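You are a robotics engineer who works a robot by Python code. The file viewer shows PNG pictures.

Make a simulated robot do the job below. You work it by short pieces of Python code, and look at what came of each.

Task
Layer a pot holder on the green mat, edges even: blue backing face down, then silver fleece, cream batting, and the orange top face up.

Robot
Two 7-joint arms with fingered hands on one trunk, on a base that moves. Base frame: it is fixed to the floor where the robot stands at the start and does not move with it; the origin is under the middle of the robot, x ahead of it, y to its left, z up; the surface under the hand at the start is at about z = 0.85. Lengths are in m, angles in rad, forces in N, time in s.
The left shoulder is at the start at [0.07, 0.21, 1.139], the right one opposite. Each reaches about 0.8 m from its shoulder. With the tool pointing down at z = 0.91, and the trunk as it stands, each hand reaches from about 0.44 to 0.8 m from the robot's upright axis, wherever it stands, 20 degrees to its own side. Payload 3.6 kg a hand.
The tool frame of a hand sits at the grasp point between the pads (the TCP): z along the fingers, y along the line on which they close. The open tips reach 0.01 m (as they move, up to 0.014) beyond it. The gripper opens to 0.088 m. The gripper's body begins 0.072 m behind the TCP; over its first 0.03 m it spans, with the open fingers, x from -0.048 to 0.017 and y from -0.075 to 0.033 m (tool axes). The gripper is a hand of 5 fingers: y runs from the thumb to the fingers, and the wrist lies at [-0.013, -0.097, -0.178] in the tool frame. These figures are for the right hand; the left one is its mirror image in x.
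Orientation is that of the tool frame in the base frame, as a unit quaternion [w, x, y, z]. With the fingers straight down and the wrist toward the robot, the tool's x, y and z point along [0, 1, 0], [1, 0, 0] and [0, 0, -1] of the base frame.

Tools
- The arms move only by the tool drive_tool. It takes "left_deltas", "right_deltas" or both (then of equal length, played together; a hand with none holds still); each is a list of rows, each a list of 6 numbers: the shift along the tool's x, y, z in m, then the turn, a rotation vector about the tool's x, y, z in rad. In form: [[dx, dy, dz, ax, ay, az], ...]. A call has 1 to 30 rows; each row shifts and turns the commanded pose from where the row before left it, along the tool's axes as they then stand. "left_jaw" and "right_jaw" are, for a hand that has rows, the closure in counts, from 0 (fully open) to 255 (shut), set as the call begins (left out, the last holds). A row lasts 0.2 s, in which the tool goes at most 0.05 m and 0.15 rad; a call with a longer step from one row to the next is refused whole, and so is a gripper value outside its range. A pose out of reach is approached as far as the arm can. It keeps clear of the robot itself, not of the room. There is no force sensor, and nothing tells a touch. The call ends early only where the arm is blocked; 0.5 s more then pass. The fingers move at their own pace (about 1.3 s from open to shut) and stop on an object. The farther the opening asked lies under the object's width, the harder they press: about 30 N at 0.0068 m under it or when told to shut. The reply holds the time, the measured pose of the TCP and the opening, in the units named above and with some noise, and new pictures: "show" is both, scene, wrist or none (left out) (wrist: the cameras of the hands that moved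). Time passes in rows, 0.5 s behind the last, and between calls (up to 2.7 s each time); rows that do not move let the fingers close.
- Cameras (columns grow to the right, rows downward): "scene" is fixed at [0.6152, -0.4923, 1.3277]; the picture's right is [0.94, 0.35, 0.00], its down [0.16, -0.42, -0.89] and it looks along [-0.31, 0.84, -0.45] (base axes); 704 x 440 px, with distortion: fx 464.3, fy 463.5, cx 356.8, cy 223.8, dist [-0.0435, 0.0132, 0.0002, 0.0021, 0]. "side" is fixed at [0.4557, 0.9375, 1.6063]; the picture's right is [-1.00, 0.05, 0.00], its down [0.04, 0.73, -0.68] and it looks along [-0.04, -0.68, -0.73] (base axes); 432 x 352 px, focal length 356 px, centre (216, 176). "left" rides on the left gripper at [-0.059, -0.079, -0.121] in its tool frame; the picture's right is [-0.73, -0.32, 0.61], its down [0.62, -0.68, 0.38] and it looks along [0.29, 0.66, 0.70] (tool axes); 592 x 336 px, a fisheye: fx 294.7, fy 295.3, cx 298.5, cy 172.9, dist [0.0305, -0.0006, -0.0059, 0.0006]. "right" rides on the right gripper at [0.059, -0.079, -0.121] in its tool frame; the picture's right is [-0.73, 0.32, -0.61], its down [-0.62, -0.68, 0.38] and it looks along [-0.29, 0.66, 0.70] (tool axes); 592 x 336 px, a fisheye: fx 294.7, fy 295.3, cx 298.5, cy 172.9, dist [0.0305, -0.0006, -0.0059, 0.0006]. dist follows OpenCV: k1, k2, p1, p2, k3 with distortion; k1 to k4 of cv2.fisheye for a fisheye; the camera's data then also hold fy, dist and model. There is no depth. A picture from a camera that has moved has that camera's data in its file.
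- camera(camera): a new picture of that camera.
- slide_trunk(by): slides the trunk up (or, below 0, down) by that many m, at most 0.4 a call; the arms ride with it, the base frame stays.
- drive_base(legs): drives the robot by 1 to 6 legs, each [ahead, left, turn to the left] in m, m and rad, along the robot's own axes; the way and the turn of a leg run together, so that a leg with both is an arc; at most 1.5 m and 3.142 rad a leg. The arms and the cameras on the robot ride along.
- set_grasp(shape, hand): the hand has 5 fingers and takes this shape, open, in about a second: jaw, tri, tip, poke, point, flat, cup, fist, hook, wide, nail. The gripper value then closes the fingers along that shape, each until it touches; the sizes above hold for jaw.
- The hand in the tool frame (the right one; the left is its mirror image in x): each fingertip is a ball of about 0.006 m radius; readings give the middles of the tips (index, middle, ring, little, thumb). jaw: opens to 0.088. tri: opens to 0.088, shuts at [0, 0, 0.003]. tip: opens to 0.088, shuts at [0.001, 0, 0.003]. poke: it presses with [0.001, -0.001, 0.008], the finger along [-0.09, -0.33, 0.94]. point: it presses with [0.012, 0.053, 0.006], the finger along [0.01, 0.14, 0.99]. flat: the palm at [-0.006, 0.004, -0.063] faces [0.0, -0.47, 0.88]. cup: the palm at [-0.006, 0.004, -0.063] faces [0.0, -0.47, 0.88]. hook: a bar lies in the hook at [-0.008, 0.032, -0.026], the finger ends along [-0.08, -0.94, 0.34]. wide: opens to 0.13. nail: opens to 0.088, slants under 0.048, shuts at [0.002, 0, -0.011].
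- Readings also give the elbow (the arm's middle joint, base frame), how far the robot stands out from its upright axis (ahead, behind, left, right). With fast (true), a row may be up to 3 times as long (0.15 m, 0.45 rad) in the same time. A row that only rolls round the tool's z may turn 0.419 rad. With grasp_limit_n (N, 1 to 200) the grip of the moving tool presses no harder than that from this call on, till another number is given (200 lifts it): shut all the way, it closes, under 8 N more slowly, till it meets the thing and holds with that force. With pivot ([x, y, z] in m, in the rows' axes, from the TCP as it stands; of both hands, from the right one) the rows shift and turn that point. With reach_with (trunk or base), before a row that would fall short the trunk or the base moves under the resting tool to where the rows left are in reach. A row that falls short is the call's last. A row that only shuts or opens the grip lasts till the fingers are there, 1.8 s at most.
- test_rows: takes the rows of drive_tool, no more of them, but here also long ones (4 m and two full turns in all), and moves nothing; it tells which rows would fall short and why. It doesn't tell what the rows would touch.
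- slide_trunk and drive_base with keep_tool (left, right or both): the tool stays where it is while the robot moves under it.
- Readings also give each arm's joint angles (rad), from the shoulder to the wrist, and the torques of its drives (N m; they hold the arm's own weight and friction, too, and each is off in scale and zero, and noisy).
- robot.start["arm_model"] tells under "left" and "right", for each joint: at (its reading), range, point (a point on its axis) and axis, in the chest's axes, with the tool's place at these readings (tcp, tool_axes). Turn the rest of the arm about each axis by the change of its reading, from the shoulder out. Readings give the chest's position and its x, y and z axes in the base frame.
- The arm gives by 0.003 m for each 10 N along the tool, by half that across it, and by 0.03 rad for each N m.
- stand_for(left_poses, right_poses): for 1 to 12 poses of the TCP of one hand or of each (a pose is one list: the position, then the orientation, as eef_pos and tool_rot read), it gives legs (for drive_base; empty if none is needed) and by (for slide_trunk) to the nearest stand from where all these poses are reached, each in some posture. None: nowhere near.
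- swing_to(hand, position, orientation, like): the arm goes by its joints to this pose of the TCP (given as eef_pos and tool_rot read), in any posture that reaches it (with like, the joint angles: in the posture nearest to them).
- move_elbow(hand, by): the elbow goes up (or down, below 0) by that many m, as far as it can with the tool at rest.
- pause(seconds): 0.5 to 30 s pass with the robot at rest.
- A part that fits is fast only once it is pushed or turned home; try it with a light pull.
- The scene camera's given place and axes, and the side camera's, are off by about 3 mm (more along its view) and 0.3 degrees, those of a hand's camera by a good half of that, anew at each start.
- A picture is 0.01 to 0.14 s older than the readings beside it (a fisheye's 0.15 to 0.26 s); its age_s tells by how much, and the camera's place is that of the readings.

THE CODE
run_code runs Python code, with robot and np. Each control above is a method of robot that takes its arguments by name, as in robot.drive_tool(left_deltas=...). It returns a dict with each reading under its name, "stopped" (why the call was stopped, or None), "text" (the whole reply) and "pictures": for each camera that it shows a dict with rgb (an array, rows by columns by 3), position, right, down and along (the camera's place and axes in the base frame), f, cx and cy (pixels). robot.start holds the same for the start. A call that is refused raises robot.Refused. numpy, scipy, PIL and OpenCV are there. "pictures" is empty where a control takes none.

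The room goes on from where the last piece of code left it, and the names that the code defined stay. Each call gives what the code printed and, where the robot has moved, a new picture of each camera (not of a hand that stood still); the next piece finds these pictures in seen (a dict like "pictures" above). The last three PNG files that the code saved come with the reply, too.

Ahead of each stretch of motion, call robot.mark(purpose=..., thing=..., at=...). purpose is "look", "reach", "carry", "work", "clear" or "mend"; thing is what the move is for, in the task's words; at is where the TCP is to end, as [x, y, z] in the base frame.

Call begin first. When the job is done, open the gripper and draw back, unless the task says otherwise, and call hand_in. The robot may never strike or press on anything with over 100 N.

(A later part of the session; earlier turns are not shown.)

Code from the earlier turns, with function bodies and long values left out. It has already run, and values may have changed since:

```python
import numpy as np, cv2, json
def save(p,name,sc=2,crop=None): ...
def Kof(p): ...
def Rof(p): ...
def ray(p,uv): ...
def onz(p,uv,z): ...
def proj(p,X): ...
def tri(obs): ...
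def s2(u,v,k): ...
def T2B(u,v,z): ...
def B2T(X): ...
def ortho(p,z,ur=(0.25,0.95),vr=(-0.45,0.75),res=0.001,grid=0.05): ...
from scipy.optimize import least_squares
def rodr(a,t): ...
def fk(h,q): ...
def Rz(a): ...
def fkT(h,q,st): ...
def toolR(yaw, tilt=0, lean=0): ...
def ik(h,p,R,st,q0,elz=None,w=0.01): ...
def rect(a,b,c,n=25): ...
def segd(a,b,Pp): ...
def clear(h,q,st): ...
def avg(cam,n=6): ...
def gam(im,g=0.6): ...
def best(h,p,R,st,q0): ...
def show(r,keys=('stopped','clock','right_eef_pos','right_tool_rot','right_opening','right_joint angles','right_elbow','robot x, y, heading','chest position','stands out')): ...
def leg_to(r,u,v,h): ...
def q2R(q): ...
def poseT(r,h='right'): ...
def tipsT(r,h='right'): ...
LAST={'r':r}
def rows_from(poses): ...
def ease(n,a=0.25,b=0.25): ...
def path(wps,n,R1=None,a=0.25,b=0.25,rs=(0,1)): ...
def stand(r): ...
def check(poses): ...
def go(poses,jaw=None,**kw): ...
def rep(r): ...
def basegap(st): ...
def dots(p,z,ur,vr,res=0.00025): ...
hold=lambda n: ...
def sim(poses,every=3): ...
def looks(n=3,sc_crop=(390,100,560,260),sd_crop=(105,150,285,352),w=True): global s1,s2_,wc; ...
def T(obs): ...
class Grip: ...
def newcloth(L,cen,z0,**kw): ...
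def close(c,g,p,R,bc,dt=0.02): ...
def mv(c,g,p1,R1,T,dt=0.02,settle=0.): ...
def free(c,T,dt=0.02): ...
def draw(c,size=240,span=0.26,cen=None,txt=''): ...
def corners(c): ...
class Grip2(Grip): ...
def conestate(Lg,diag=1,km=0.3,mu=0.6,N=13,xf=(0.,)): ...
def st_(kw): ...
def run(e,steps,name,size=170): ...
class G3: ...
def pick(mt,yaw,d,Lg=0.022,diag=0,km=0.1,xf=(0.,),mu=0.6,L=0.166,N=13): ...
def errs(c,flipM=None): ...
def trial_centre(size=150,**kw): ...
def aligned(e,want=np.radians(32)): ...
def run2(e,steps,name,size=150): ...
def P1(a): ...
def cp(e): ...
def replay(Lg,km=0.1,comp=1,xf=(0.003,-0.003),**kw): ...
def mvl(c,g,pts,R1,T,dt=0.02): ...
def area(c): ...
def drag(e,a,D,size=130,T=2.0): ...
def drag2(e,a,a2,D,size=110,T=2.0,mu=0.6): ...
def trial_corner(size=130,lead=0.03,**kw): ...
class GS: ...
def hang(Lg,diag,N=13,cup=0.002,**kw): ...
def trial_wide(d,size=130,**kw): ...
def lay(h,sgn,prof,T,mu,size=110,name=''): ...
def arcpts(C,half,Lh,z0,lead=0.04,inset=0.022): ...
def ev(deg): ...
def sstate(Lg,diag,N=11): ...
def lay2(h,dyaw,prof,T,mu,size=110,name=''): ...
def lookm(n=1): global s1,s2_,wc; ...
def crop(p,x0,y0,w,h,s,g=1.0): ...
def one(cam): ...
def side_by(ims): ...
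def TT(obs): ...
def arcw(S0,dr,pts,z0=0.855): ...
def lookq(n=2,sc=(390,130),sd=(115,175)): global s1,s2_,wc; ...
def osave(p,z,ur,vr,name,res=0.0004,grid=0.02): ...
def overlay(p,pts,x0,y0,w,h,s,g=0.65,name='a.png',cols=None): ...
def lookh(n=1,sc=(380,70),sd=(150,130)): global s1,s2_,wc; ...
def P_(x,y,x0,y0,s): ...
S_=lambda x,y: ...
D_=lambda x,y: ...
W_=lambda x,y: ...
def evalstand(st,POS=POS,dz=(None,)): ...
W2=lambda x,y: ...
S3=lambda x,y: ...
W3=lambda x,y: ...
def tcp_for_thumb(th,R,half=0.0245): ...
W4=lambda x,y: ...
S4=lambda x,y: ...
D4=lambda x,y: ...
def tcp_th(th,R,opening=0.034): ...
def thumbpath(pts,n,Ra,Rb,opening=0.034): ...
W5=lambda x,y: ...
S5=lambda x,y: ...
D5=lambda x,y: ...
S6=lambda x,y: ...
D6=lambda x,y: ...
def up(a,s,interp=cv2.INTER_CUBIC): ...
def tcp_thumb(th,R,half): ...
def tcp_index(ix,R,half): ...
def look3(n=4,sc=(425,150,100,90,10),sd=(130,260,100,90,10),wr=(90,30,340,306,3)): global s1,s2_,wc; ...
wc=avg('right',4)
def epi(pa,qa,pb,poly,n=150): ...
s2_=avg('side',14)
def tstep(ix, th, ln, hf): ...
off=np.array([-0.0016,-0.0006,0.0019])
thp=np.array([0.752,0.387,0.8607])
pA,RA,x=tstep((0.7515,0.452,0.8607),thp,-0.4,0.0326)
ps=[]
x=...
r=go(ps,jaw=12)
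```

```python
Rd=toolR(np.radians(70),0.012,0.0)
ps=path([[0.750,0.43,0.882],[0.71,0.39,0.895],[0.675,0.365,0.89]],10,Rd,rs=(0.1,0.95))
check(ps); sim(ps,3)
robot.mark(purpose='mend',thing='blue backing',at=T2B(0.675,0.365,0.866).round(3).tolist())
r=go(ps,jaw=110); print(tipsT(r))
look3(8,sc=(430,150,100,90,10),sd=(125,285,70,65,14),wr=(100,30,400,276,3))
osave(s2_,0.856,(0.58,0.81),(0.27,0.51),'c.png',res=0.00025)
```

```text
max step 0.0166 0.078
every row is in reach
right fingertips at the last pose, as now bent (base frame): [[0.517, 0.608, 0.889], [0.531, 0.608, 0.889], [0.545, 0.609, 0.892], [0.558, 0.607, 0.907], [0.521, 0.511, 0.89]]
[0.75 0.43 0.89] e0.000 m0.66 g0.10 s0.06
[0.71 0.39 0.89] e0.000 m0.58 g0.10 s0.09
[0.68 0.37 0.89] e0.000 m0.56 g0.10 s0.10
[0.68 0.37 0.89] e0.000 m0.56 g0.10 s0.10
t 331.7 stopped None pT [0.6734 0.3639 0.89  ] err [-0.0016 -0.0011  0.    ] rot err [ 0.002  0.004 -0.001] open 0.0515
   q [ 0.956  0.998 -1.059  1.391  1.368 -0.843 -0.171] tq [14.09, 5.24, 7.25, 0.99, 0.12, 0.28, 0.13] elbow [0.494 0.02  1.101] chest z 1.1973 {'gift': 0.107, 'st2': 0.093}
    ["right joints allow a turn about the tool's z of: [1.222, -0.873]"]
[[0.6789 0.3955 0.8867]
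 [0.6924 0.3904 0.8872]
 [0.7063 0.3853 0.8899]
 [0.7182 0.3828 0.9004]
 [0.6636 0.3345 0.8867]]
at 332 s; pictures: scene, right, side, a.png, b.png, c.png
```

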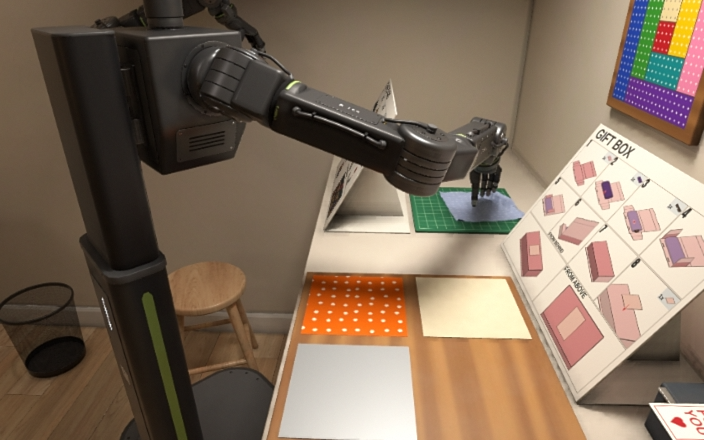

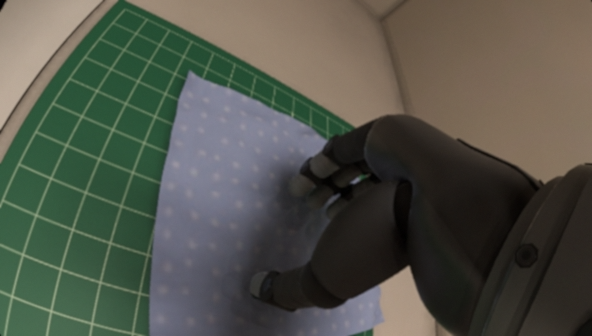

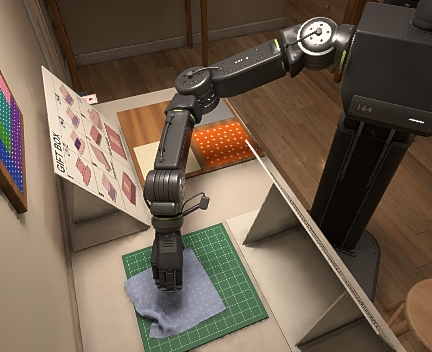

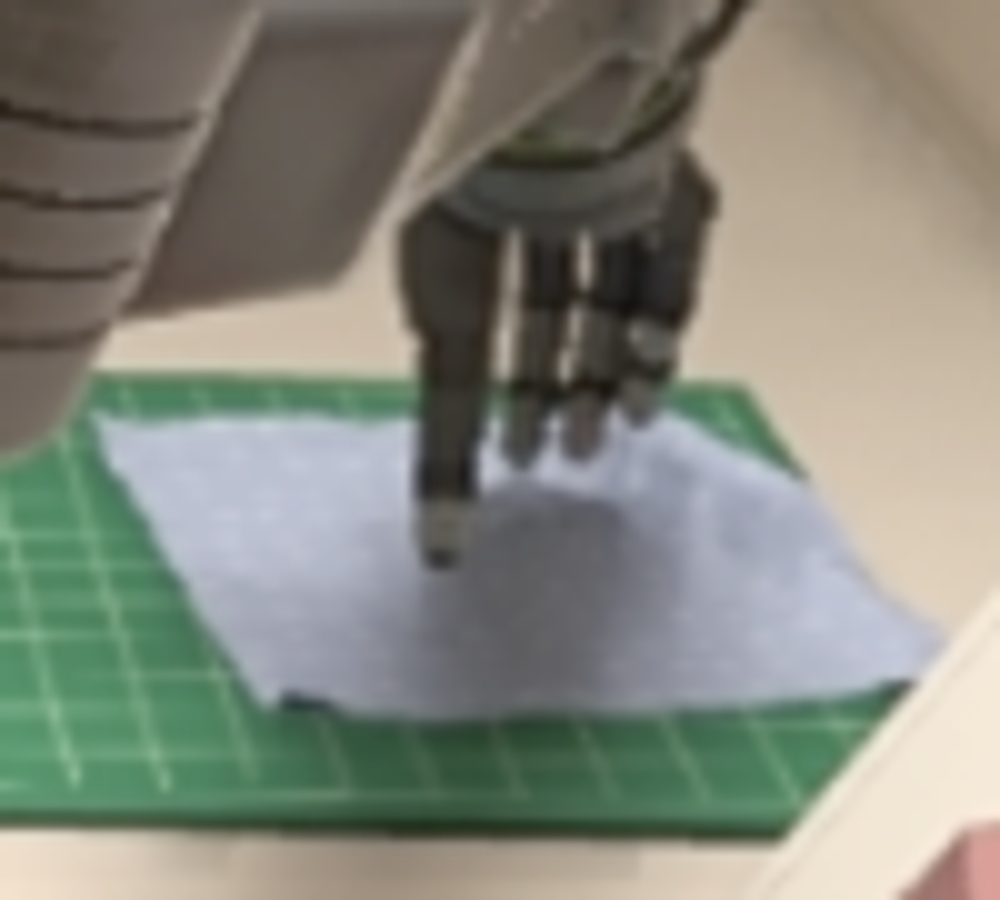

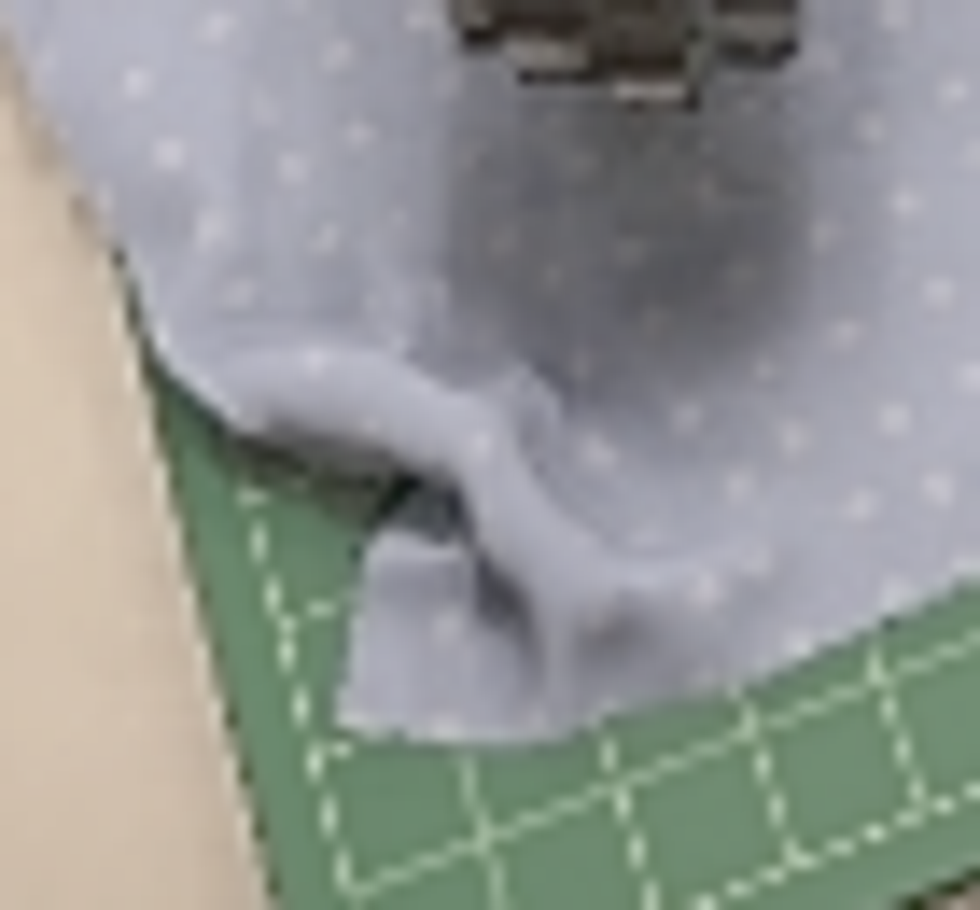

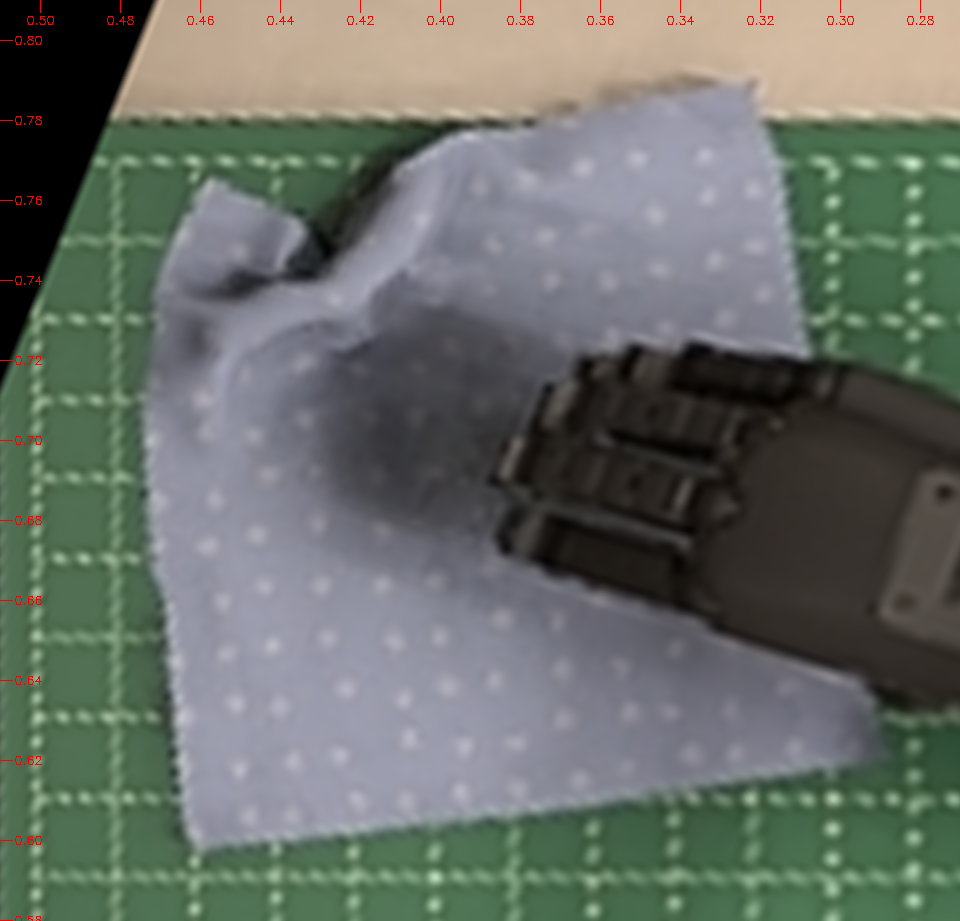

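```python
off=np.array([-0.0012,-0.0012,0.001])
ixp=np.array([0.7525,0.4585,0.8600]); thp=np.array([0.7485,0.3975,0.8600])
hf=0.0315
pA,RA,x=tstep(ixp,thp,-0.35,hf); print(np.degrees(x[0]),x[1],pA)
ps=path([[0.72,0.40,0.893],pA-off+[-0.002,-0.002,0.018],pA-off],13,RA,rs=(0,0.7),b=0.35)
check(ps); sim(ps,4)
robot.mark(purpose='mend',thing='blue backing',at=T2B(*pA).round(3).tolist())
r=go(ps+[ps[-1]],jaw=115); print(tipsT(r)); print(np.array(r['right_fingertips'])[[0,4]])
look3(4,sc=(430,150,100,90,10),sd=(115,250,110,100,9),wr=(150,80,260,256,4))
```

```text
81.79400632571274 0.03181835193824178 [0.7519 0.4266 0.8636]
max step 0.0131 0.063
every row is in reach
right fingertips at the last pose, as now bent (base frame): [[0.566, 0.676, 0.86], [0.578, 0.678, 0.866], [0.59, 0.68, 0.873], [0.599, 0.683, 0.887], [0.581, 0.615, 0.861]]
[0.7  0.38 0.89] e0.000 m0.60 g0.10 s0.09
[0.74 0.42 0.89] e0.000 m0.69 g0.11 s0.07
[0.75 0.43 0.86] e0.000 m0.73 g0.10 s0.05
[0.75 0.43 0.86] e0.000 m0.74 g0.10 s0.05
t 334.6 stopped None pT [0.7502 0.4287 0.8673] err [-0.0028  0.0009  0.0047] rot err [ 0.003 -0.004 -0.   ] open 0.0493
   q [ 1.061  0.675 -1.082  0.897  1.265 -0.696 -0.665] tq [14.62, 2.7, 3.69, 0.35, 0.0, 0.11, 0.05] elbow [0.493 0.119 1.085] chest z 1.1964 {'gift': 0.106, 'st2': 0.053}
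    ["right joints allow a turn about the tool's z of: [2.094, -0.349]"]
[[0.7518 0.4591 0.8633]
 [0.7646 0.4573 0.8669]
 [0.7767 0.4562 0.8761]
 [0.7853 0.4552 0.8899]
 [0.7477 0.3979 0.8639]]
[[ 0.0044  0.0302  0.0036]
 [-0.0009 -0.0309  0.003 ]]
at 335 s; pictures: scene, right, side, a.png, b.png, c.png
```

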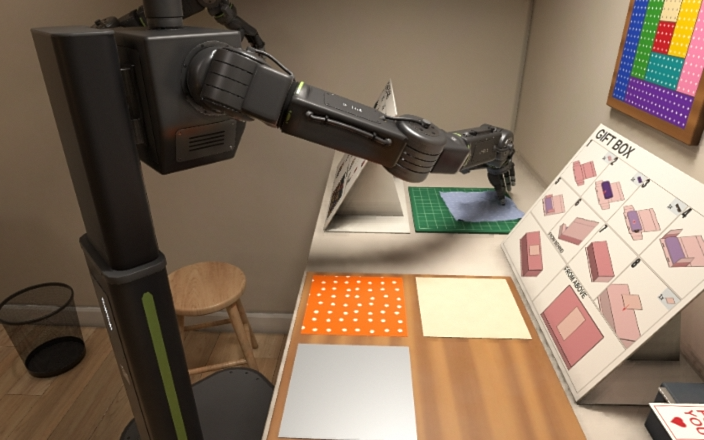

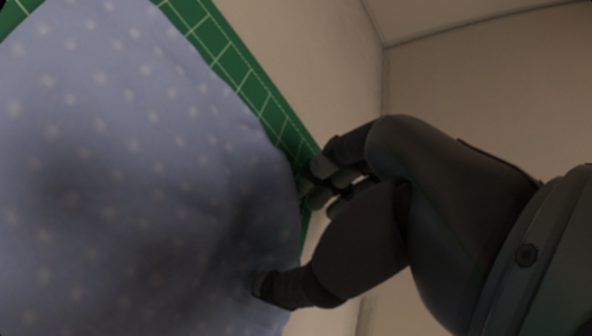

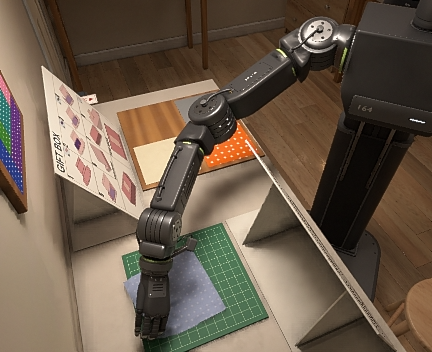

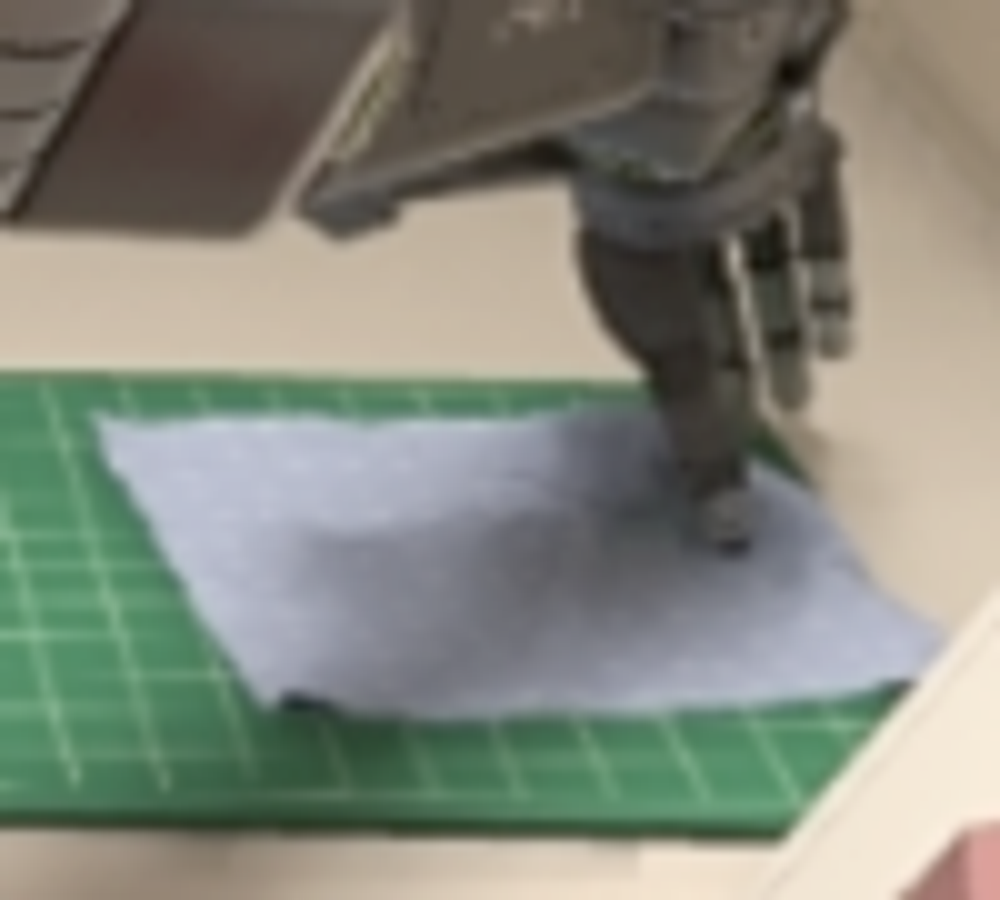

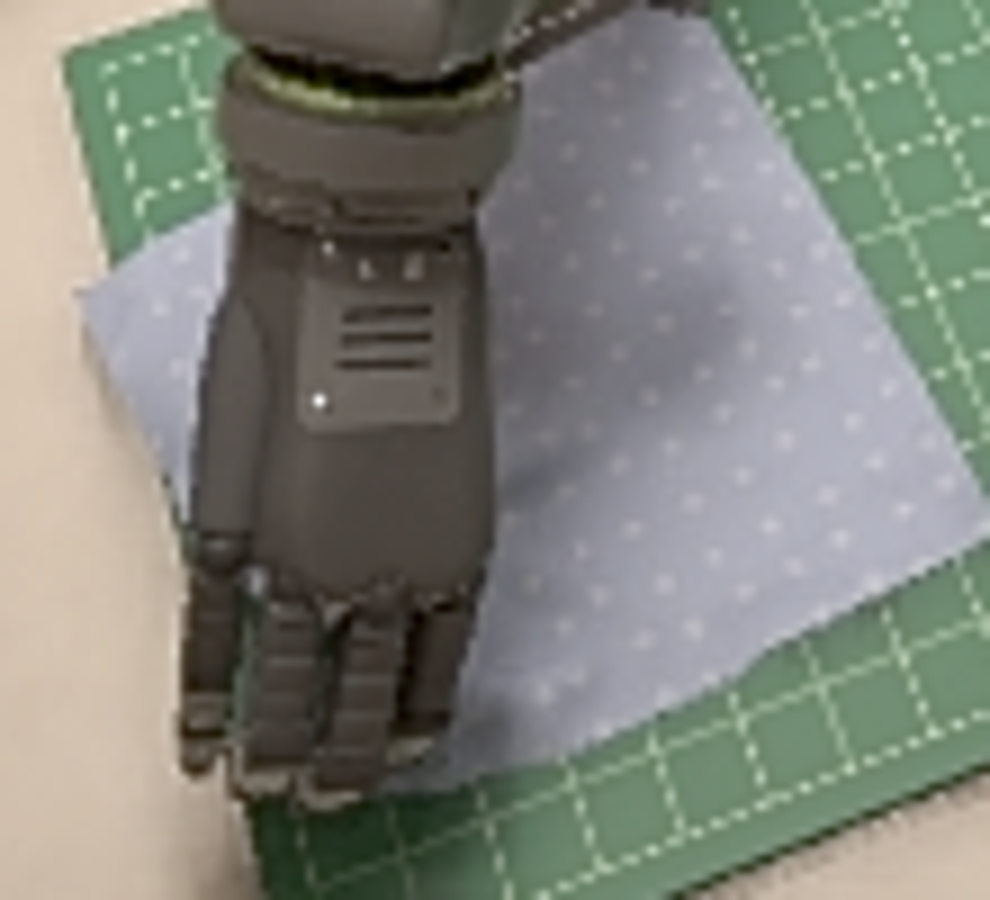

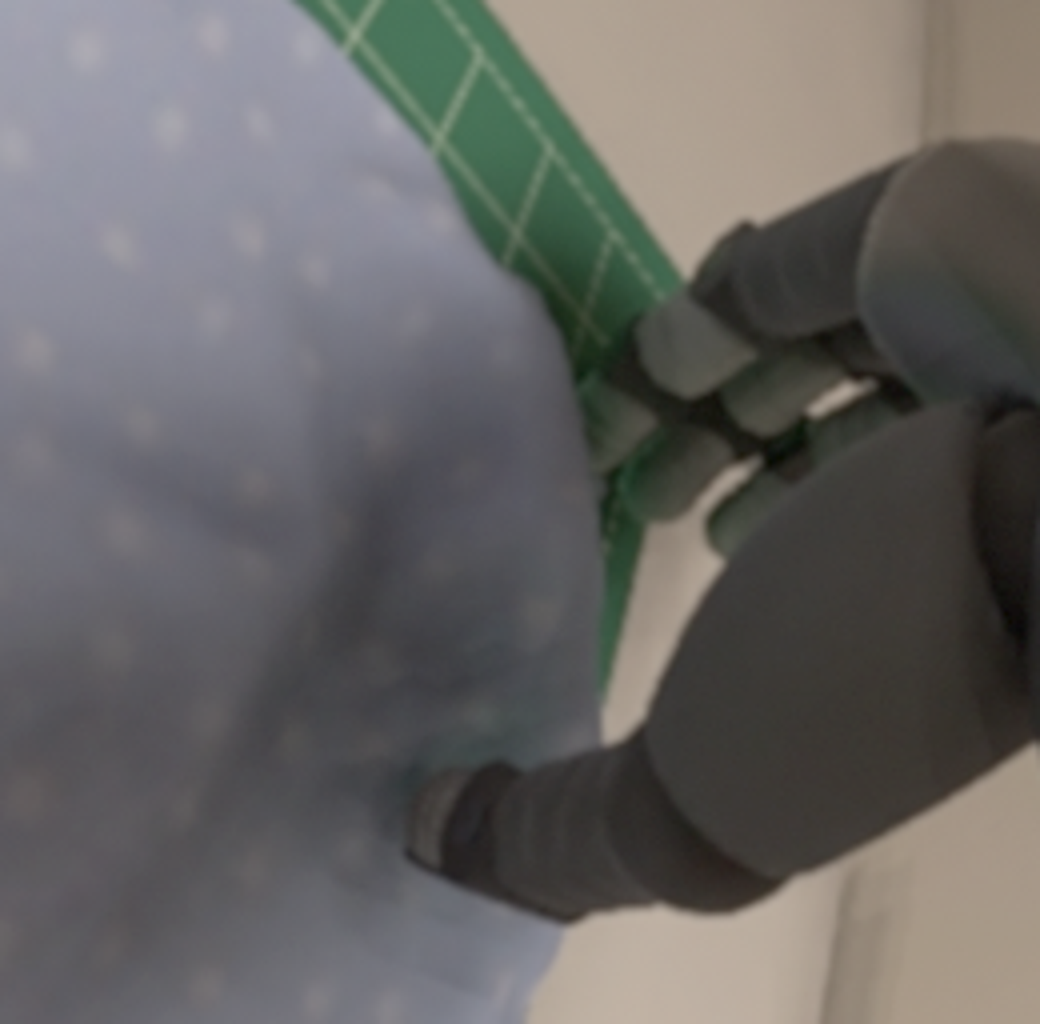

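```python
w0=wc; sd0=s2_
ixp=np.array([0.7525,0.4585,0.8590]); dirv=np.array([0.7485,0.3975])-ixp[:2]; dirv/=np.linalg.norm(dirv)
def pose_sp(hf,zi,zt):
    th_=np.r_[ixp[:2]+dirv*2*hf,zt]
    p_,R_,x=tstep([ixp[0],ixp[1],zi],th_,-0.35,hf); return (p_-off,R_)
robot.mark(purpose='mend',thing='blue backing',at=T2B(*pose_sp(0.048,0.859,0.86)[0]).round(3).tolist())
r=go([pose_sp(0.0315,0.8590,0.8604)]*2); print(tipsT(r)[[0,4]])
r=go([pose_sp(0.035,0.8590,0.8603),pose_sp(0.0378,0.8590,0.8602),pose_sp(0.0378,0.8590,0.8602)],jaw=78); print(tipsT(r)[[0,4]])
look3(4,sc=(430,150,100,90,10),sd=(115,250,110,100,9),wr=(150,80,260,256,4))
```

```text
t 335.5 stopped None pT [0.7515 0.4294 0.8668] err [-0.0016  0.0015  0.0045] rot err [-0.007  0.001 -0.   ] open 0.0472
   q [ 1.072  0.667 -1.084  0.88   1.265 -0.712 -0.672] tq [14.47, 2.34, 2.86, 0.32, -0.12, -0.1, 0.03] elbow [0.489 0.123 1.086] chest z 1.1963 {'gift': 0.107, 'st2': 0.051}
    ["right joints allow a turn about the tool's z of: [1.92, -0.349]"]
[[0.7523 0.459  0.8626]
 [0.7477 0.3985 0.8647]]
t 337.1 stopped None pT [0.7519 0.4233 0.8688] err [-0.0008  0.0016  0.0066] rot err [-0.007 -0.003 -0.008] open 0.0484
   q [ 1.059  0.688 -1.075  0.901  1.285 -0.714 -0.705] tq [13.31, 4.56, 3.3, -0.34, -0.25, -0.36, 0.01] elbow [0.49  0.114 1.086] chest z 1.1963 {'gift': 0.102, 'st2': 0.056}
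    ["right joints allow a turn about the tool's z of: [2.094, -0.349]"]
[[0.7527 0.4576 0.8656]
 [0.7486 0.3941 0.8658]]
at 337 s; pictures: scene, right, side, a.png, b.png, c.png
```

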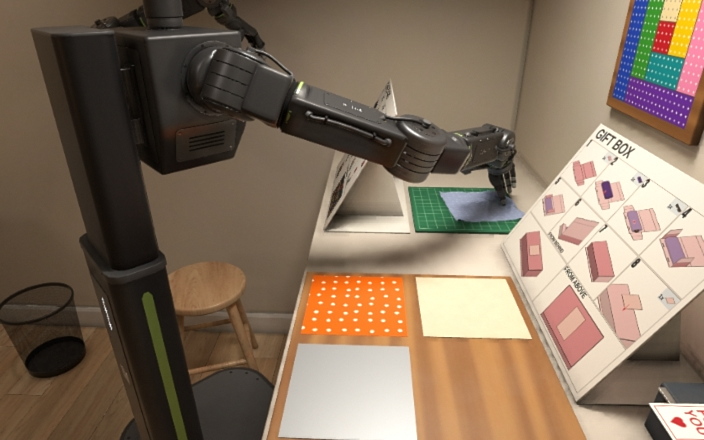

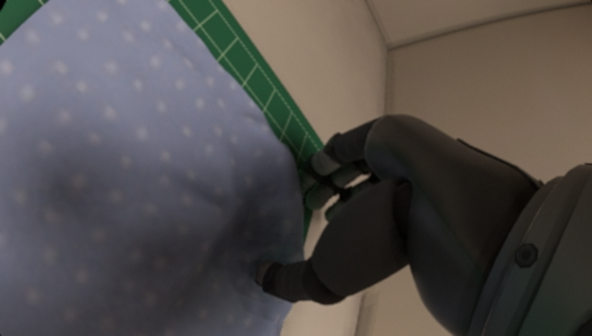

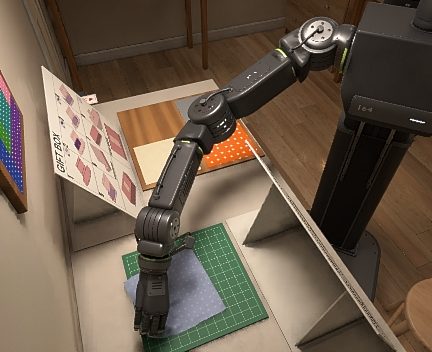

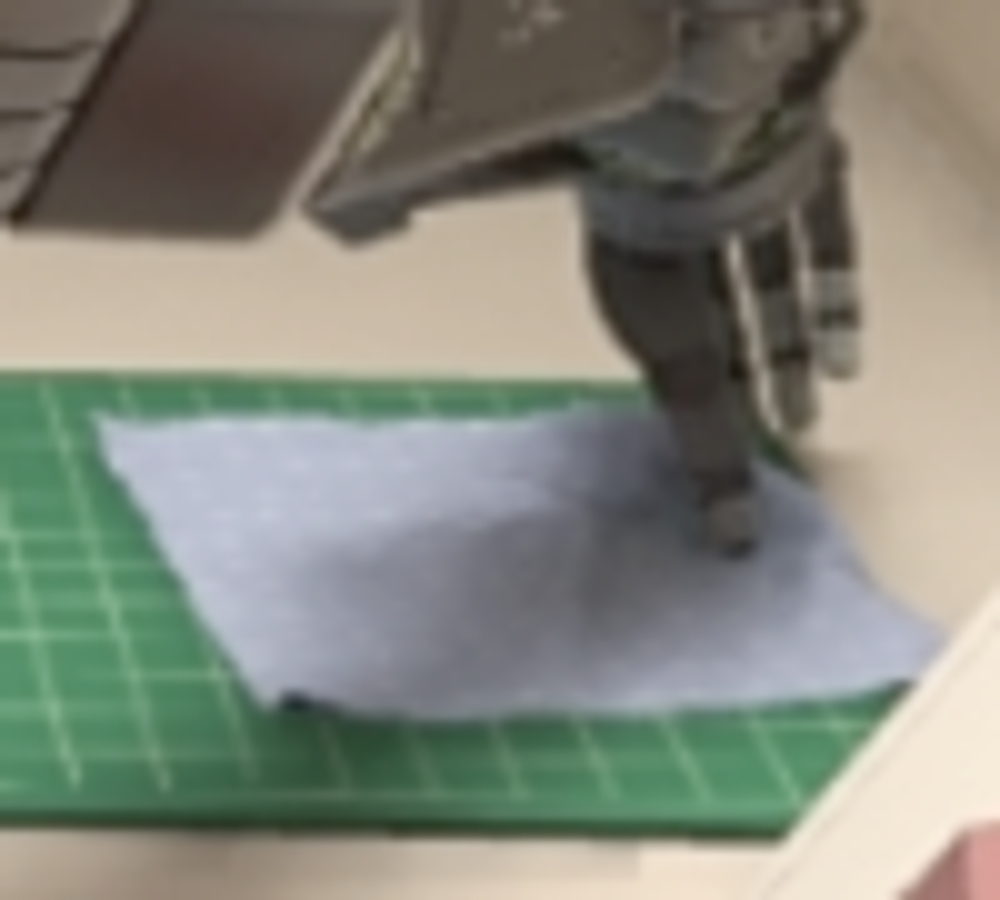

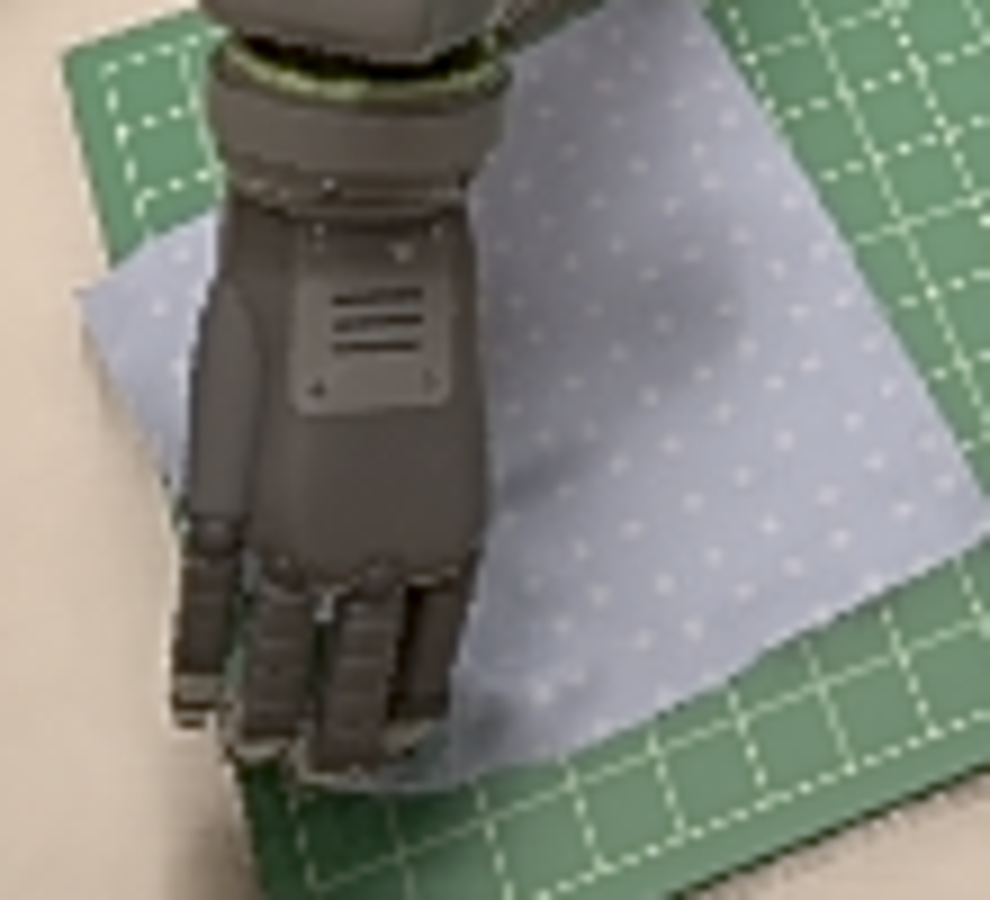

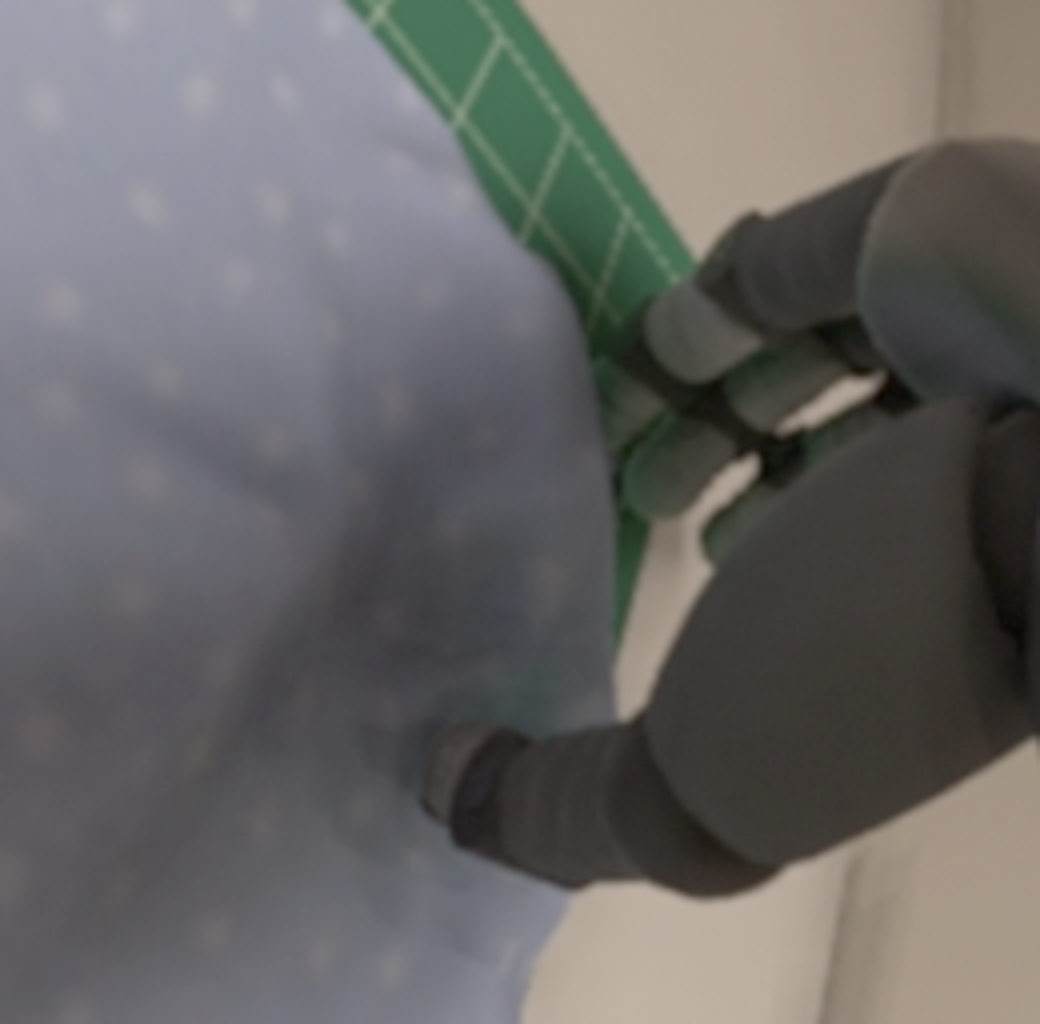

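```python
r=go([pose_sp(0.0378,0.8602,0.8620),pose_sp(0.0378,0.8612,0.8632),pose_sp(0.0378,0.8612,0.8632)]); print(tipsT(r)[[0,4]]); print(np.array(r['right_fingertips'])[[0,4]])
look3(4,sc=(430,150,100,90,10),sd=(115,250,110,100,9),wr=(150,80,260,256,4))
```

```text
t 338.3 stopped None pT [0.7509 0.4208 0.8671] err [-0.0018 -0.001   0.0023] rot err [ 0.001  0.003 -0.007] open 0.0597
   q [ 1.068  0.686 -1.082  0.901  1.279 -0.737 -0.696] tq [15.75, 1.68, 4.41, 0.9, 0.22, 0.22, 0.06] elbow [0.492 0.12  1.088] chest z 1.1963 {'gift': 0.103, 'st2': 0.055}
    ["right joints allow a turn about the tool's z of: [2.094, -0.349]"]
[[0.7523 0.4552 0.862 ]
 [0.7474 0.3852 0.8642]]
[[ 0.0044  0.0344  0.0037]
 [ 0.0002 -0.0357  0.0031]]
at 338 s; pictures: scene, right, side, a.png, b.png, c.png
```

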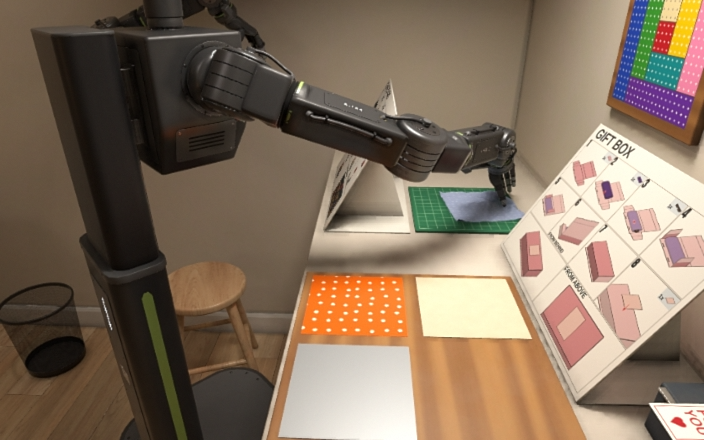

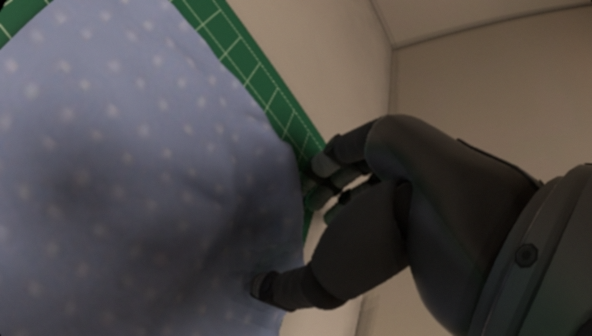

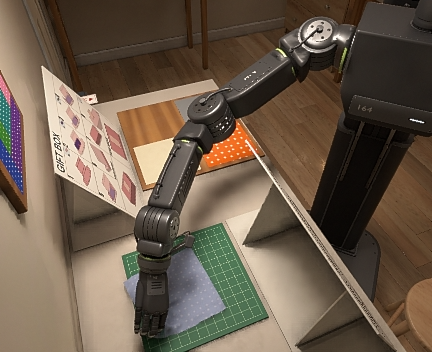

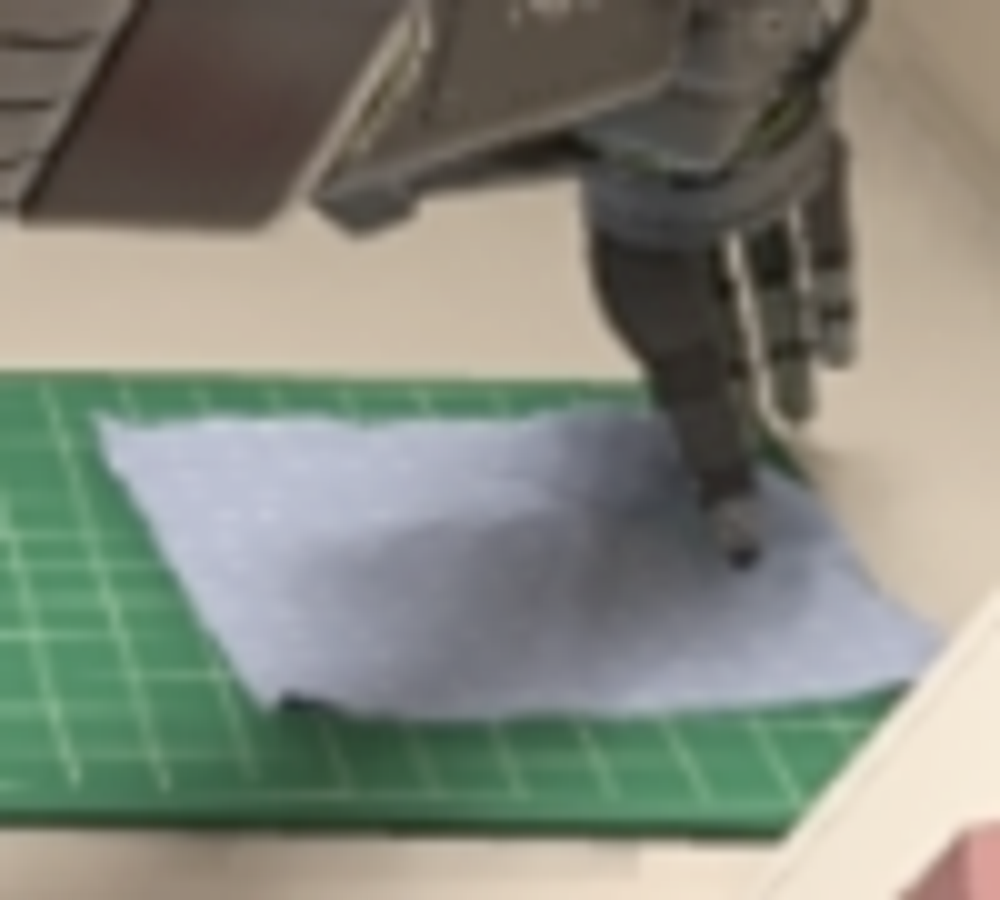

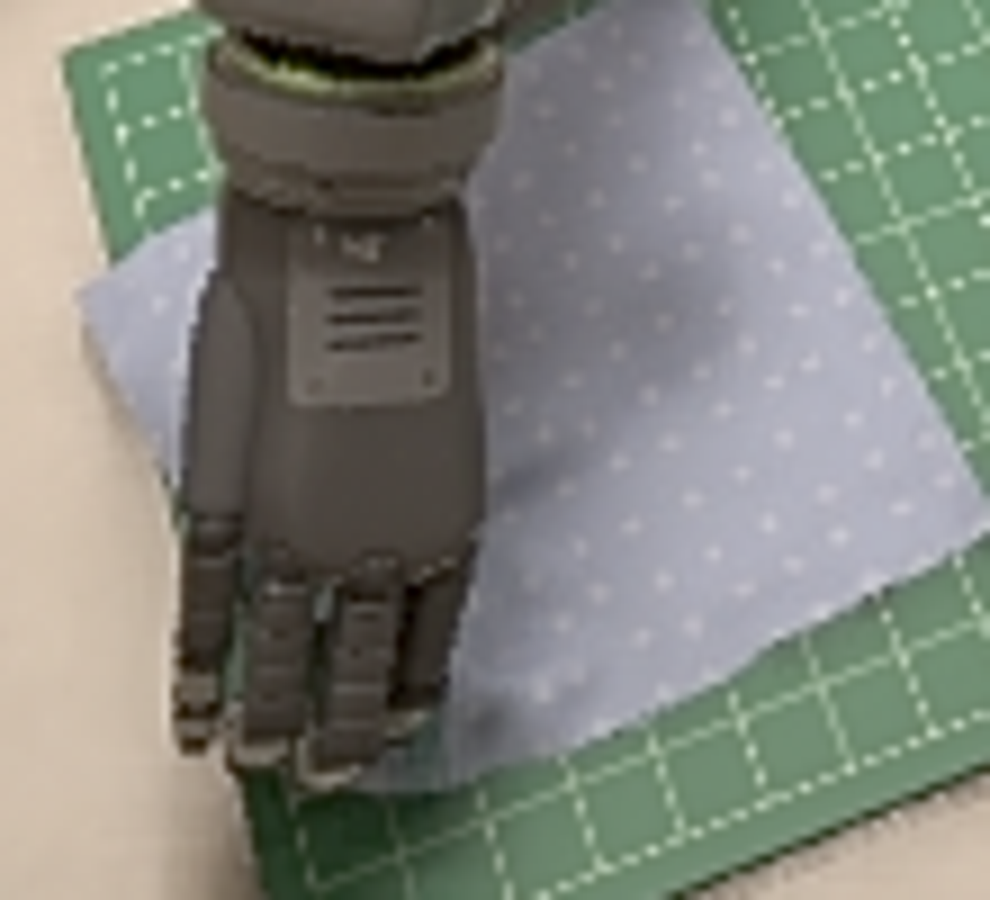

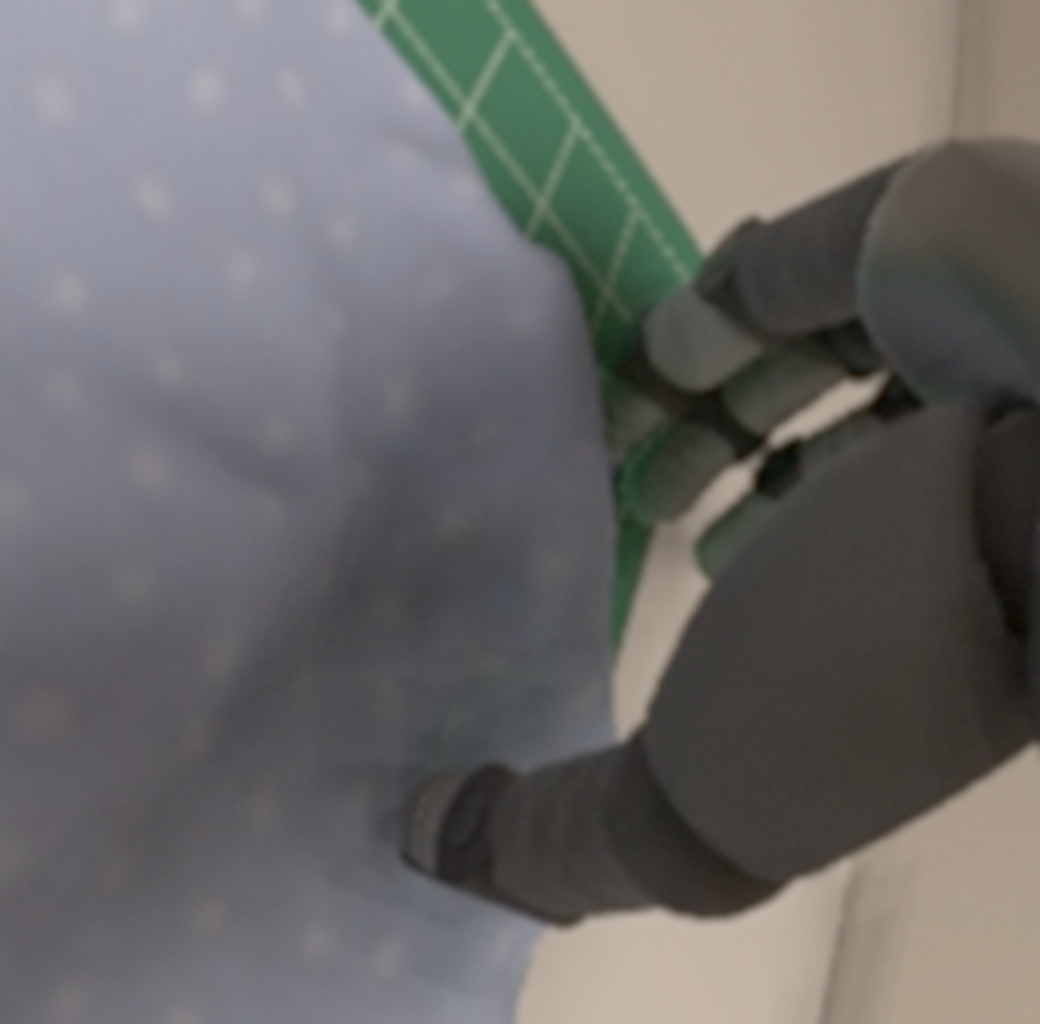

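```python
thp=np.array([0.7476,0.385,0.8628]); dirv=np.array([0.7523,0.4552])-thp[:2]; dirv/=np.linalg.norm(dirv)
off=np.array([-0.0016,-0.0008,0.0012])
def pose_sq(hf,zi,zt):
    p_,R_,x=tstep(np.r_[thp[:2]+dirv*2*hf,zi],[thp[0],thp[1],zt],-0.35,hf); return (p_-off,R_)
robot.mark(purpose='mend',thing='blue backing',at=T2B(*pose_sq(0.048,0.859,0.86)[0]).round(3).tolist())
r=go([pose_sq(0.0365,0.8603,0.8630),pose_sq(0.040,0.8600,0.8628),pose_sq(0.0425,0.8600,0.8626),pose_sq(0.0425,0.8600,0.8626)],jaw=42); print(tipsT(r)[[0,4]]); print(np.array(r['right_fingertips'])[[0,4]])
look3(4,sc=(430,150,100,90,10),sd=(115,250,110,100,9),wr=(150,80,260,256,4))
```

```text
t 339.8 stopped None pT [0.7504 0.4292 0.8674] err [-0.0031  0.0012  0.0037] rot err [-0.003  0.003 -0.004] open 0.0653
   q [ 1.079  0.66  -1.079  0.862  1.283 -0.737 -0.716] tq [14.98, 4.18, 3.71, 0.47, -0.18, -0.04, 0.04] elbow [0.492 0.127 1.085] chest z 1.1971 {'gift': 0.107, 'st2': 0.048}
    ["right joints allow a turn about the tool's z of: [2.094, -0.349]"]
[[0.7529 0.4691 0.8615]
 [0.7474 0.3994 0.8639]]
[[ 0.0041  0.04    0.0046]
 [ 0.0007 -0.0299  0.0036]]
at 340 s; pictures: scene, right, side, a.png, b.png, c.png
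```

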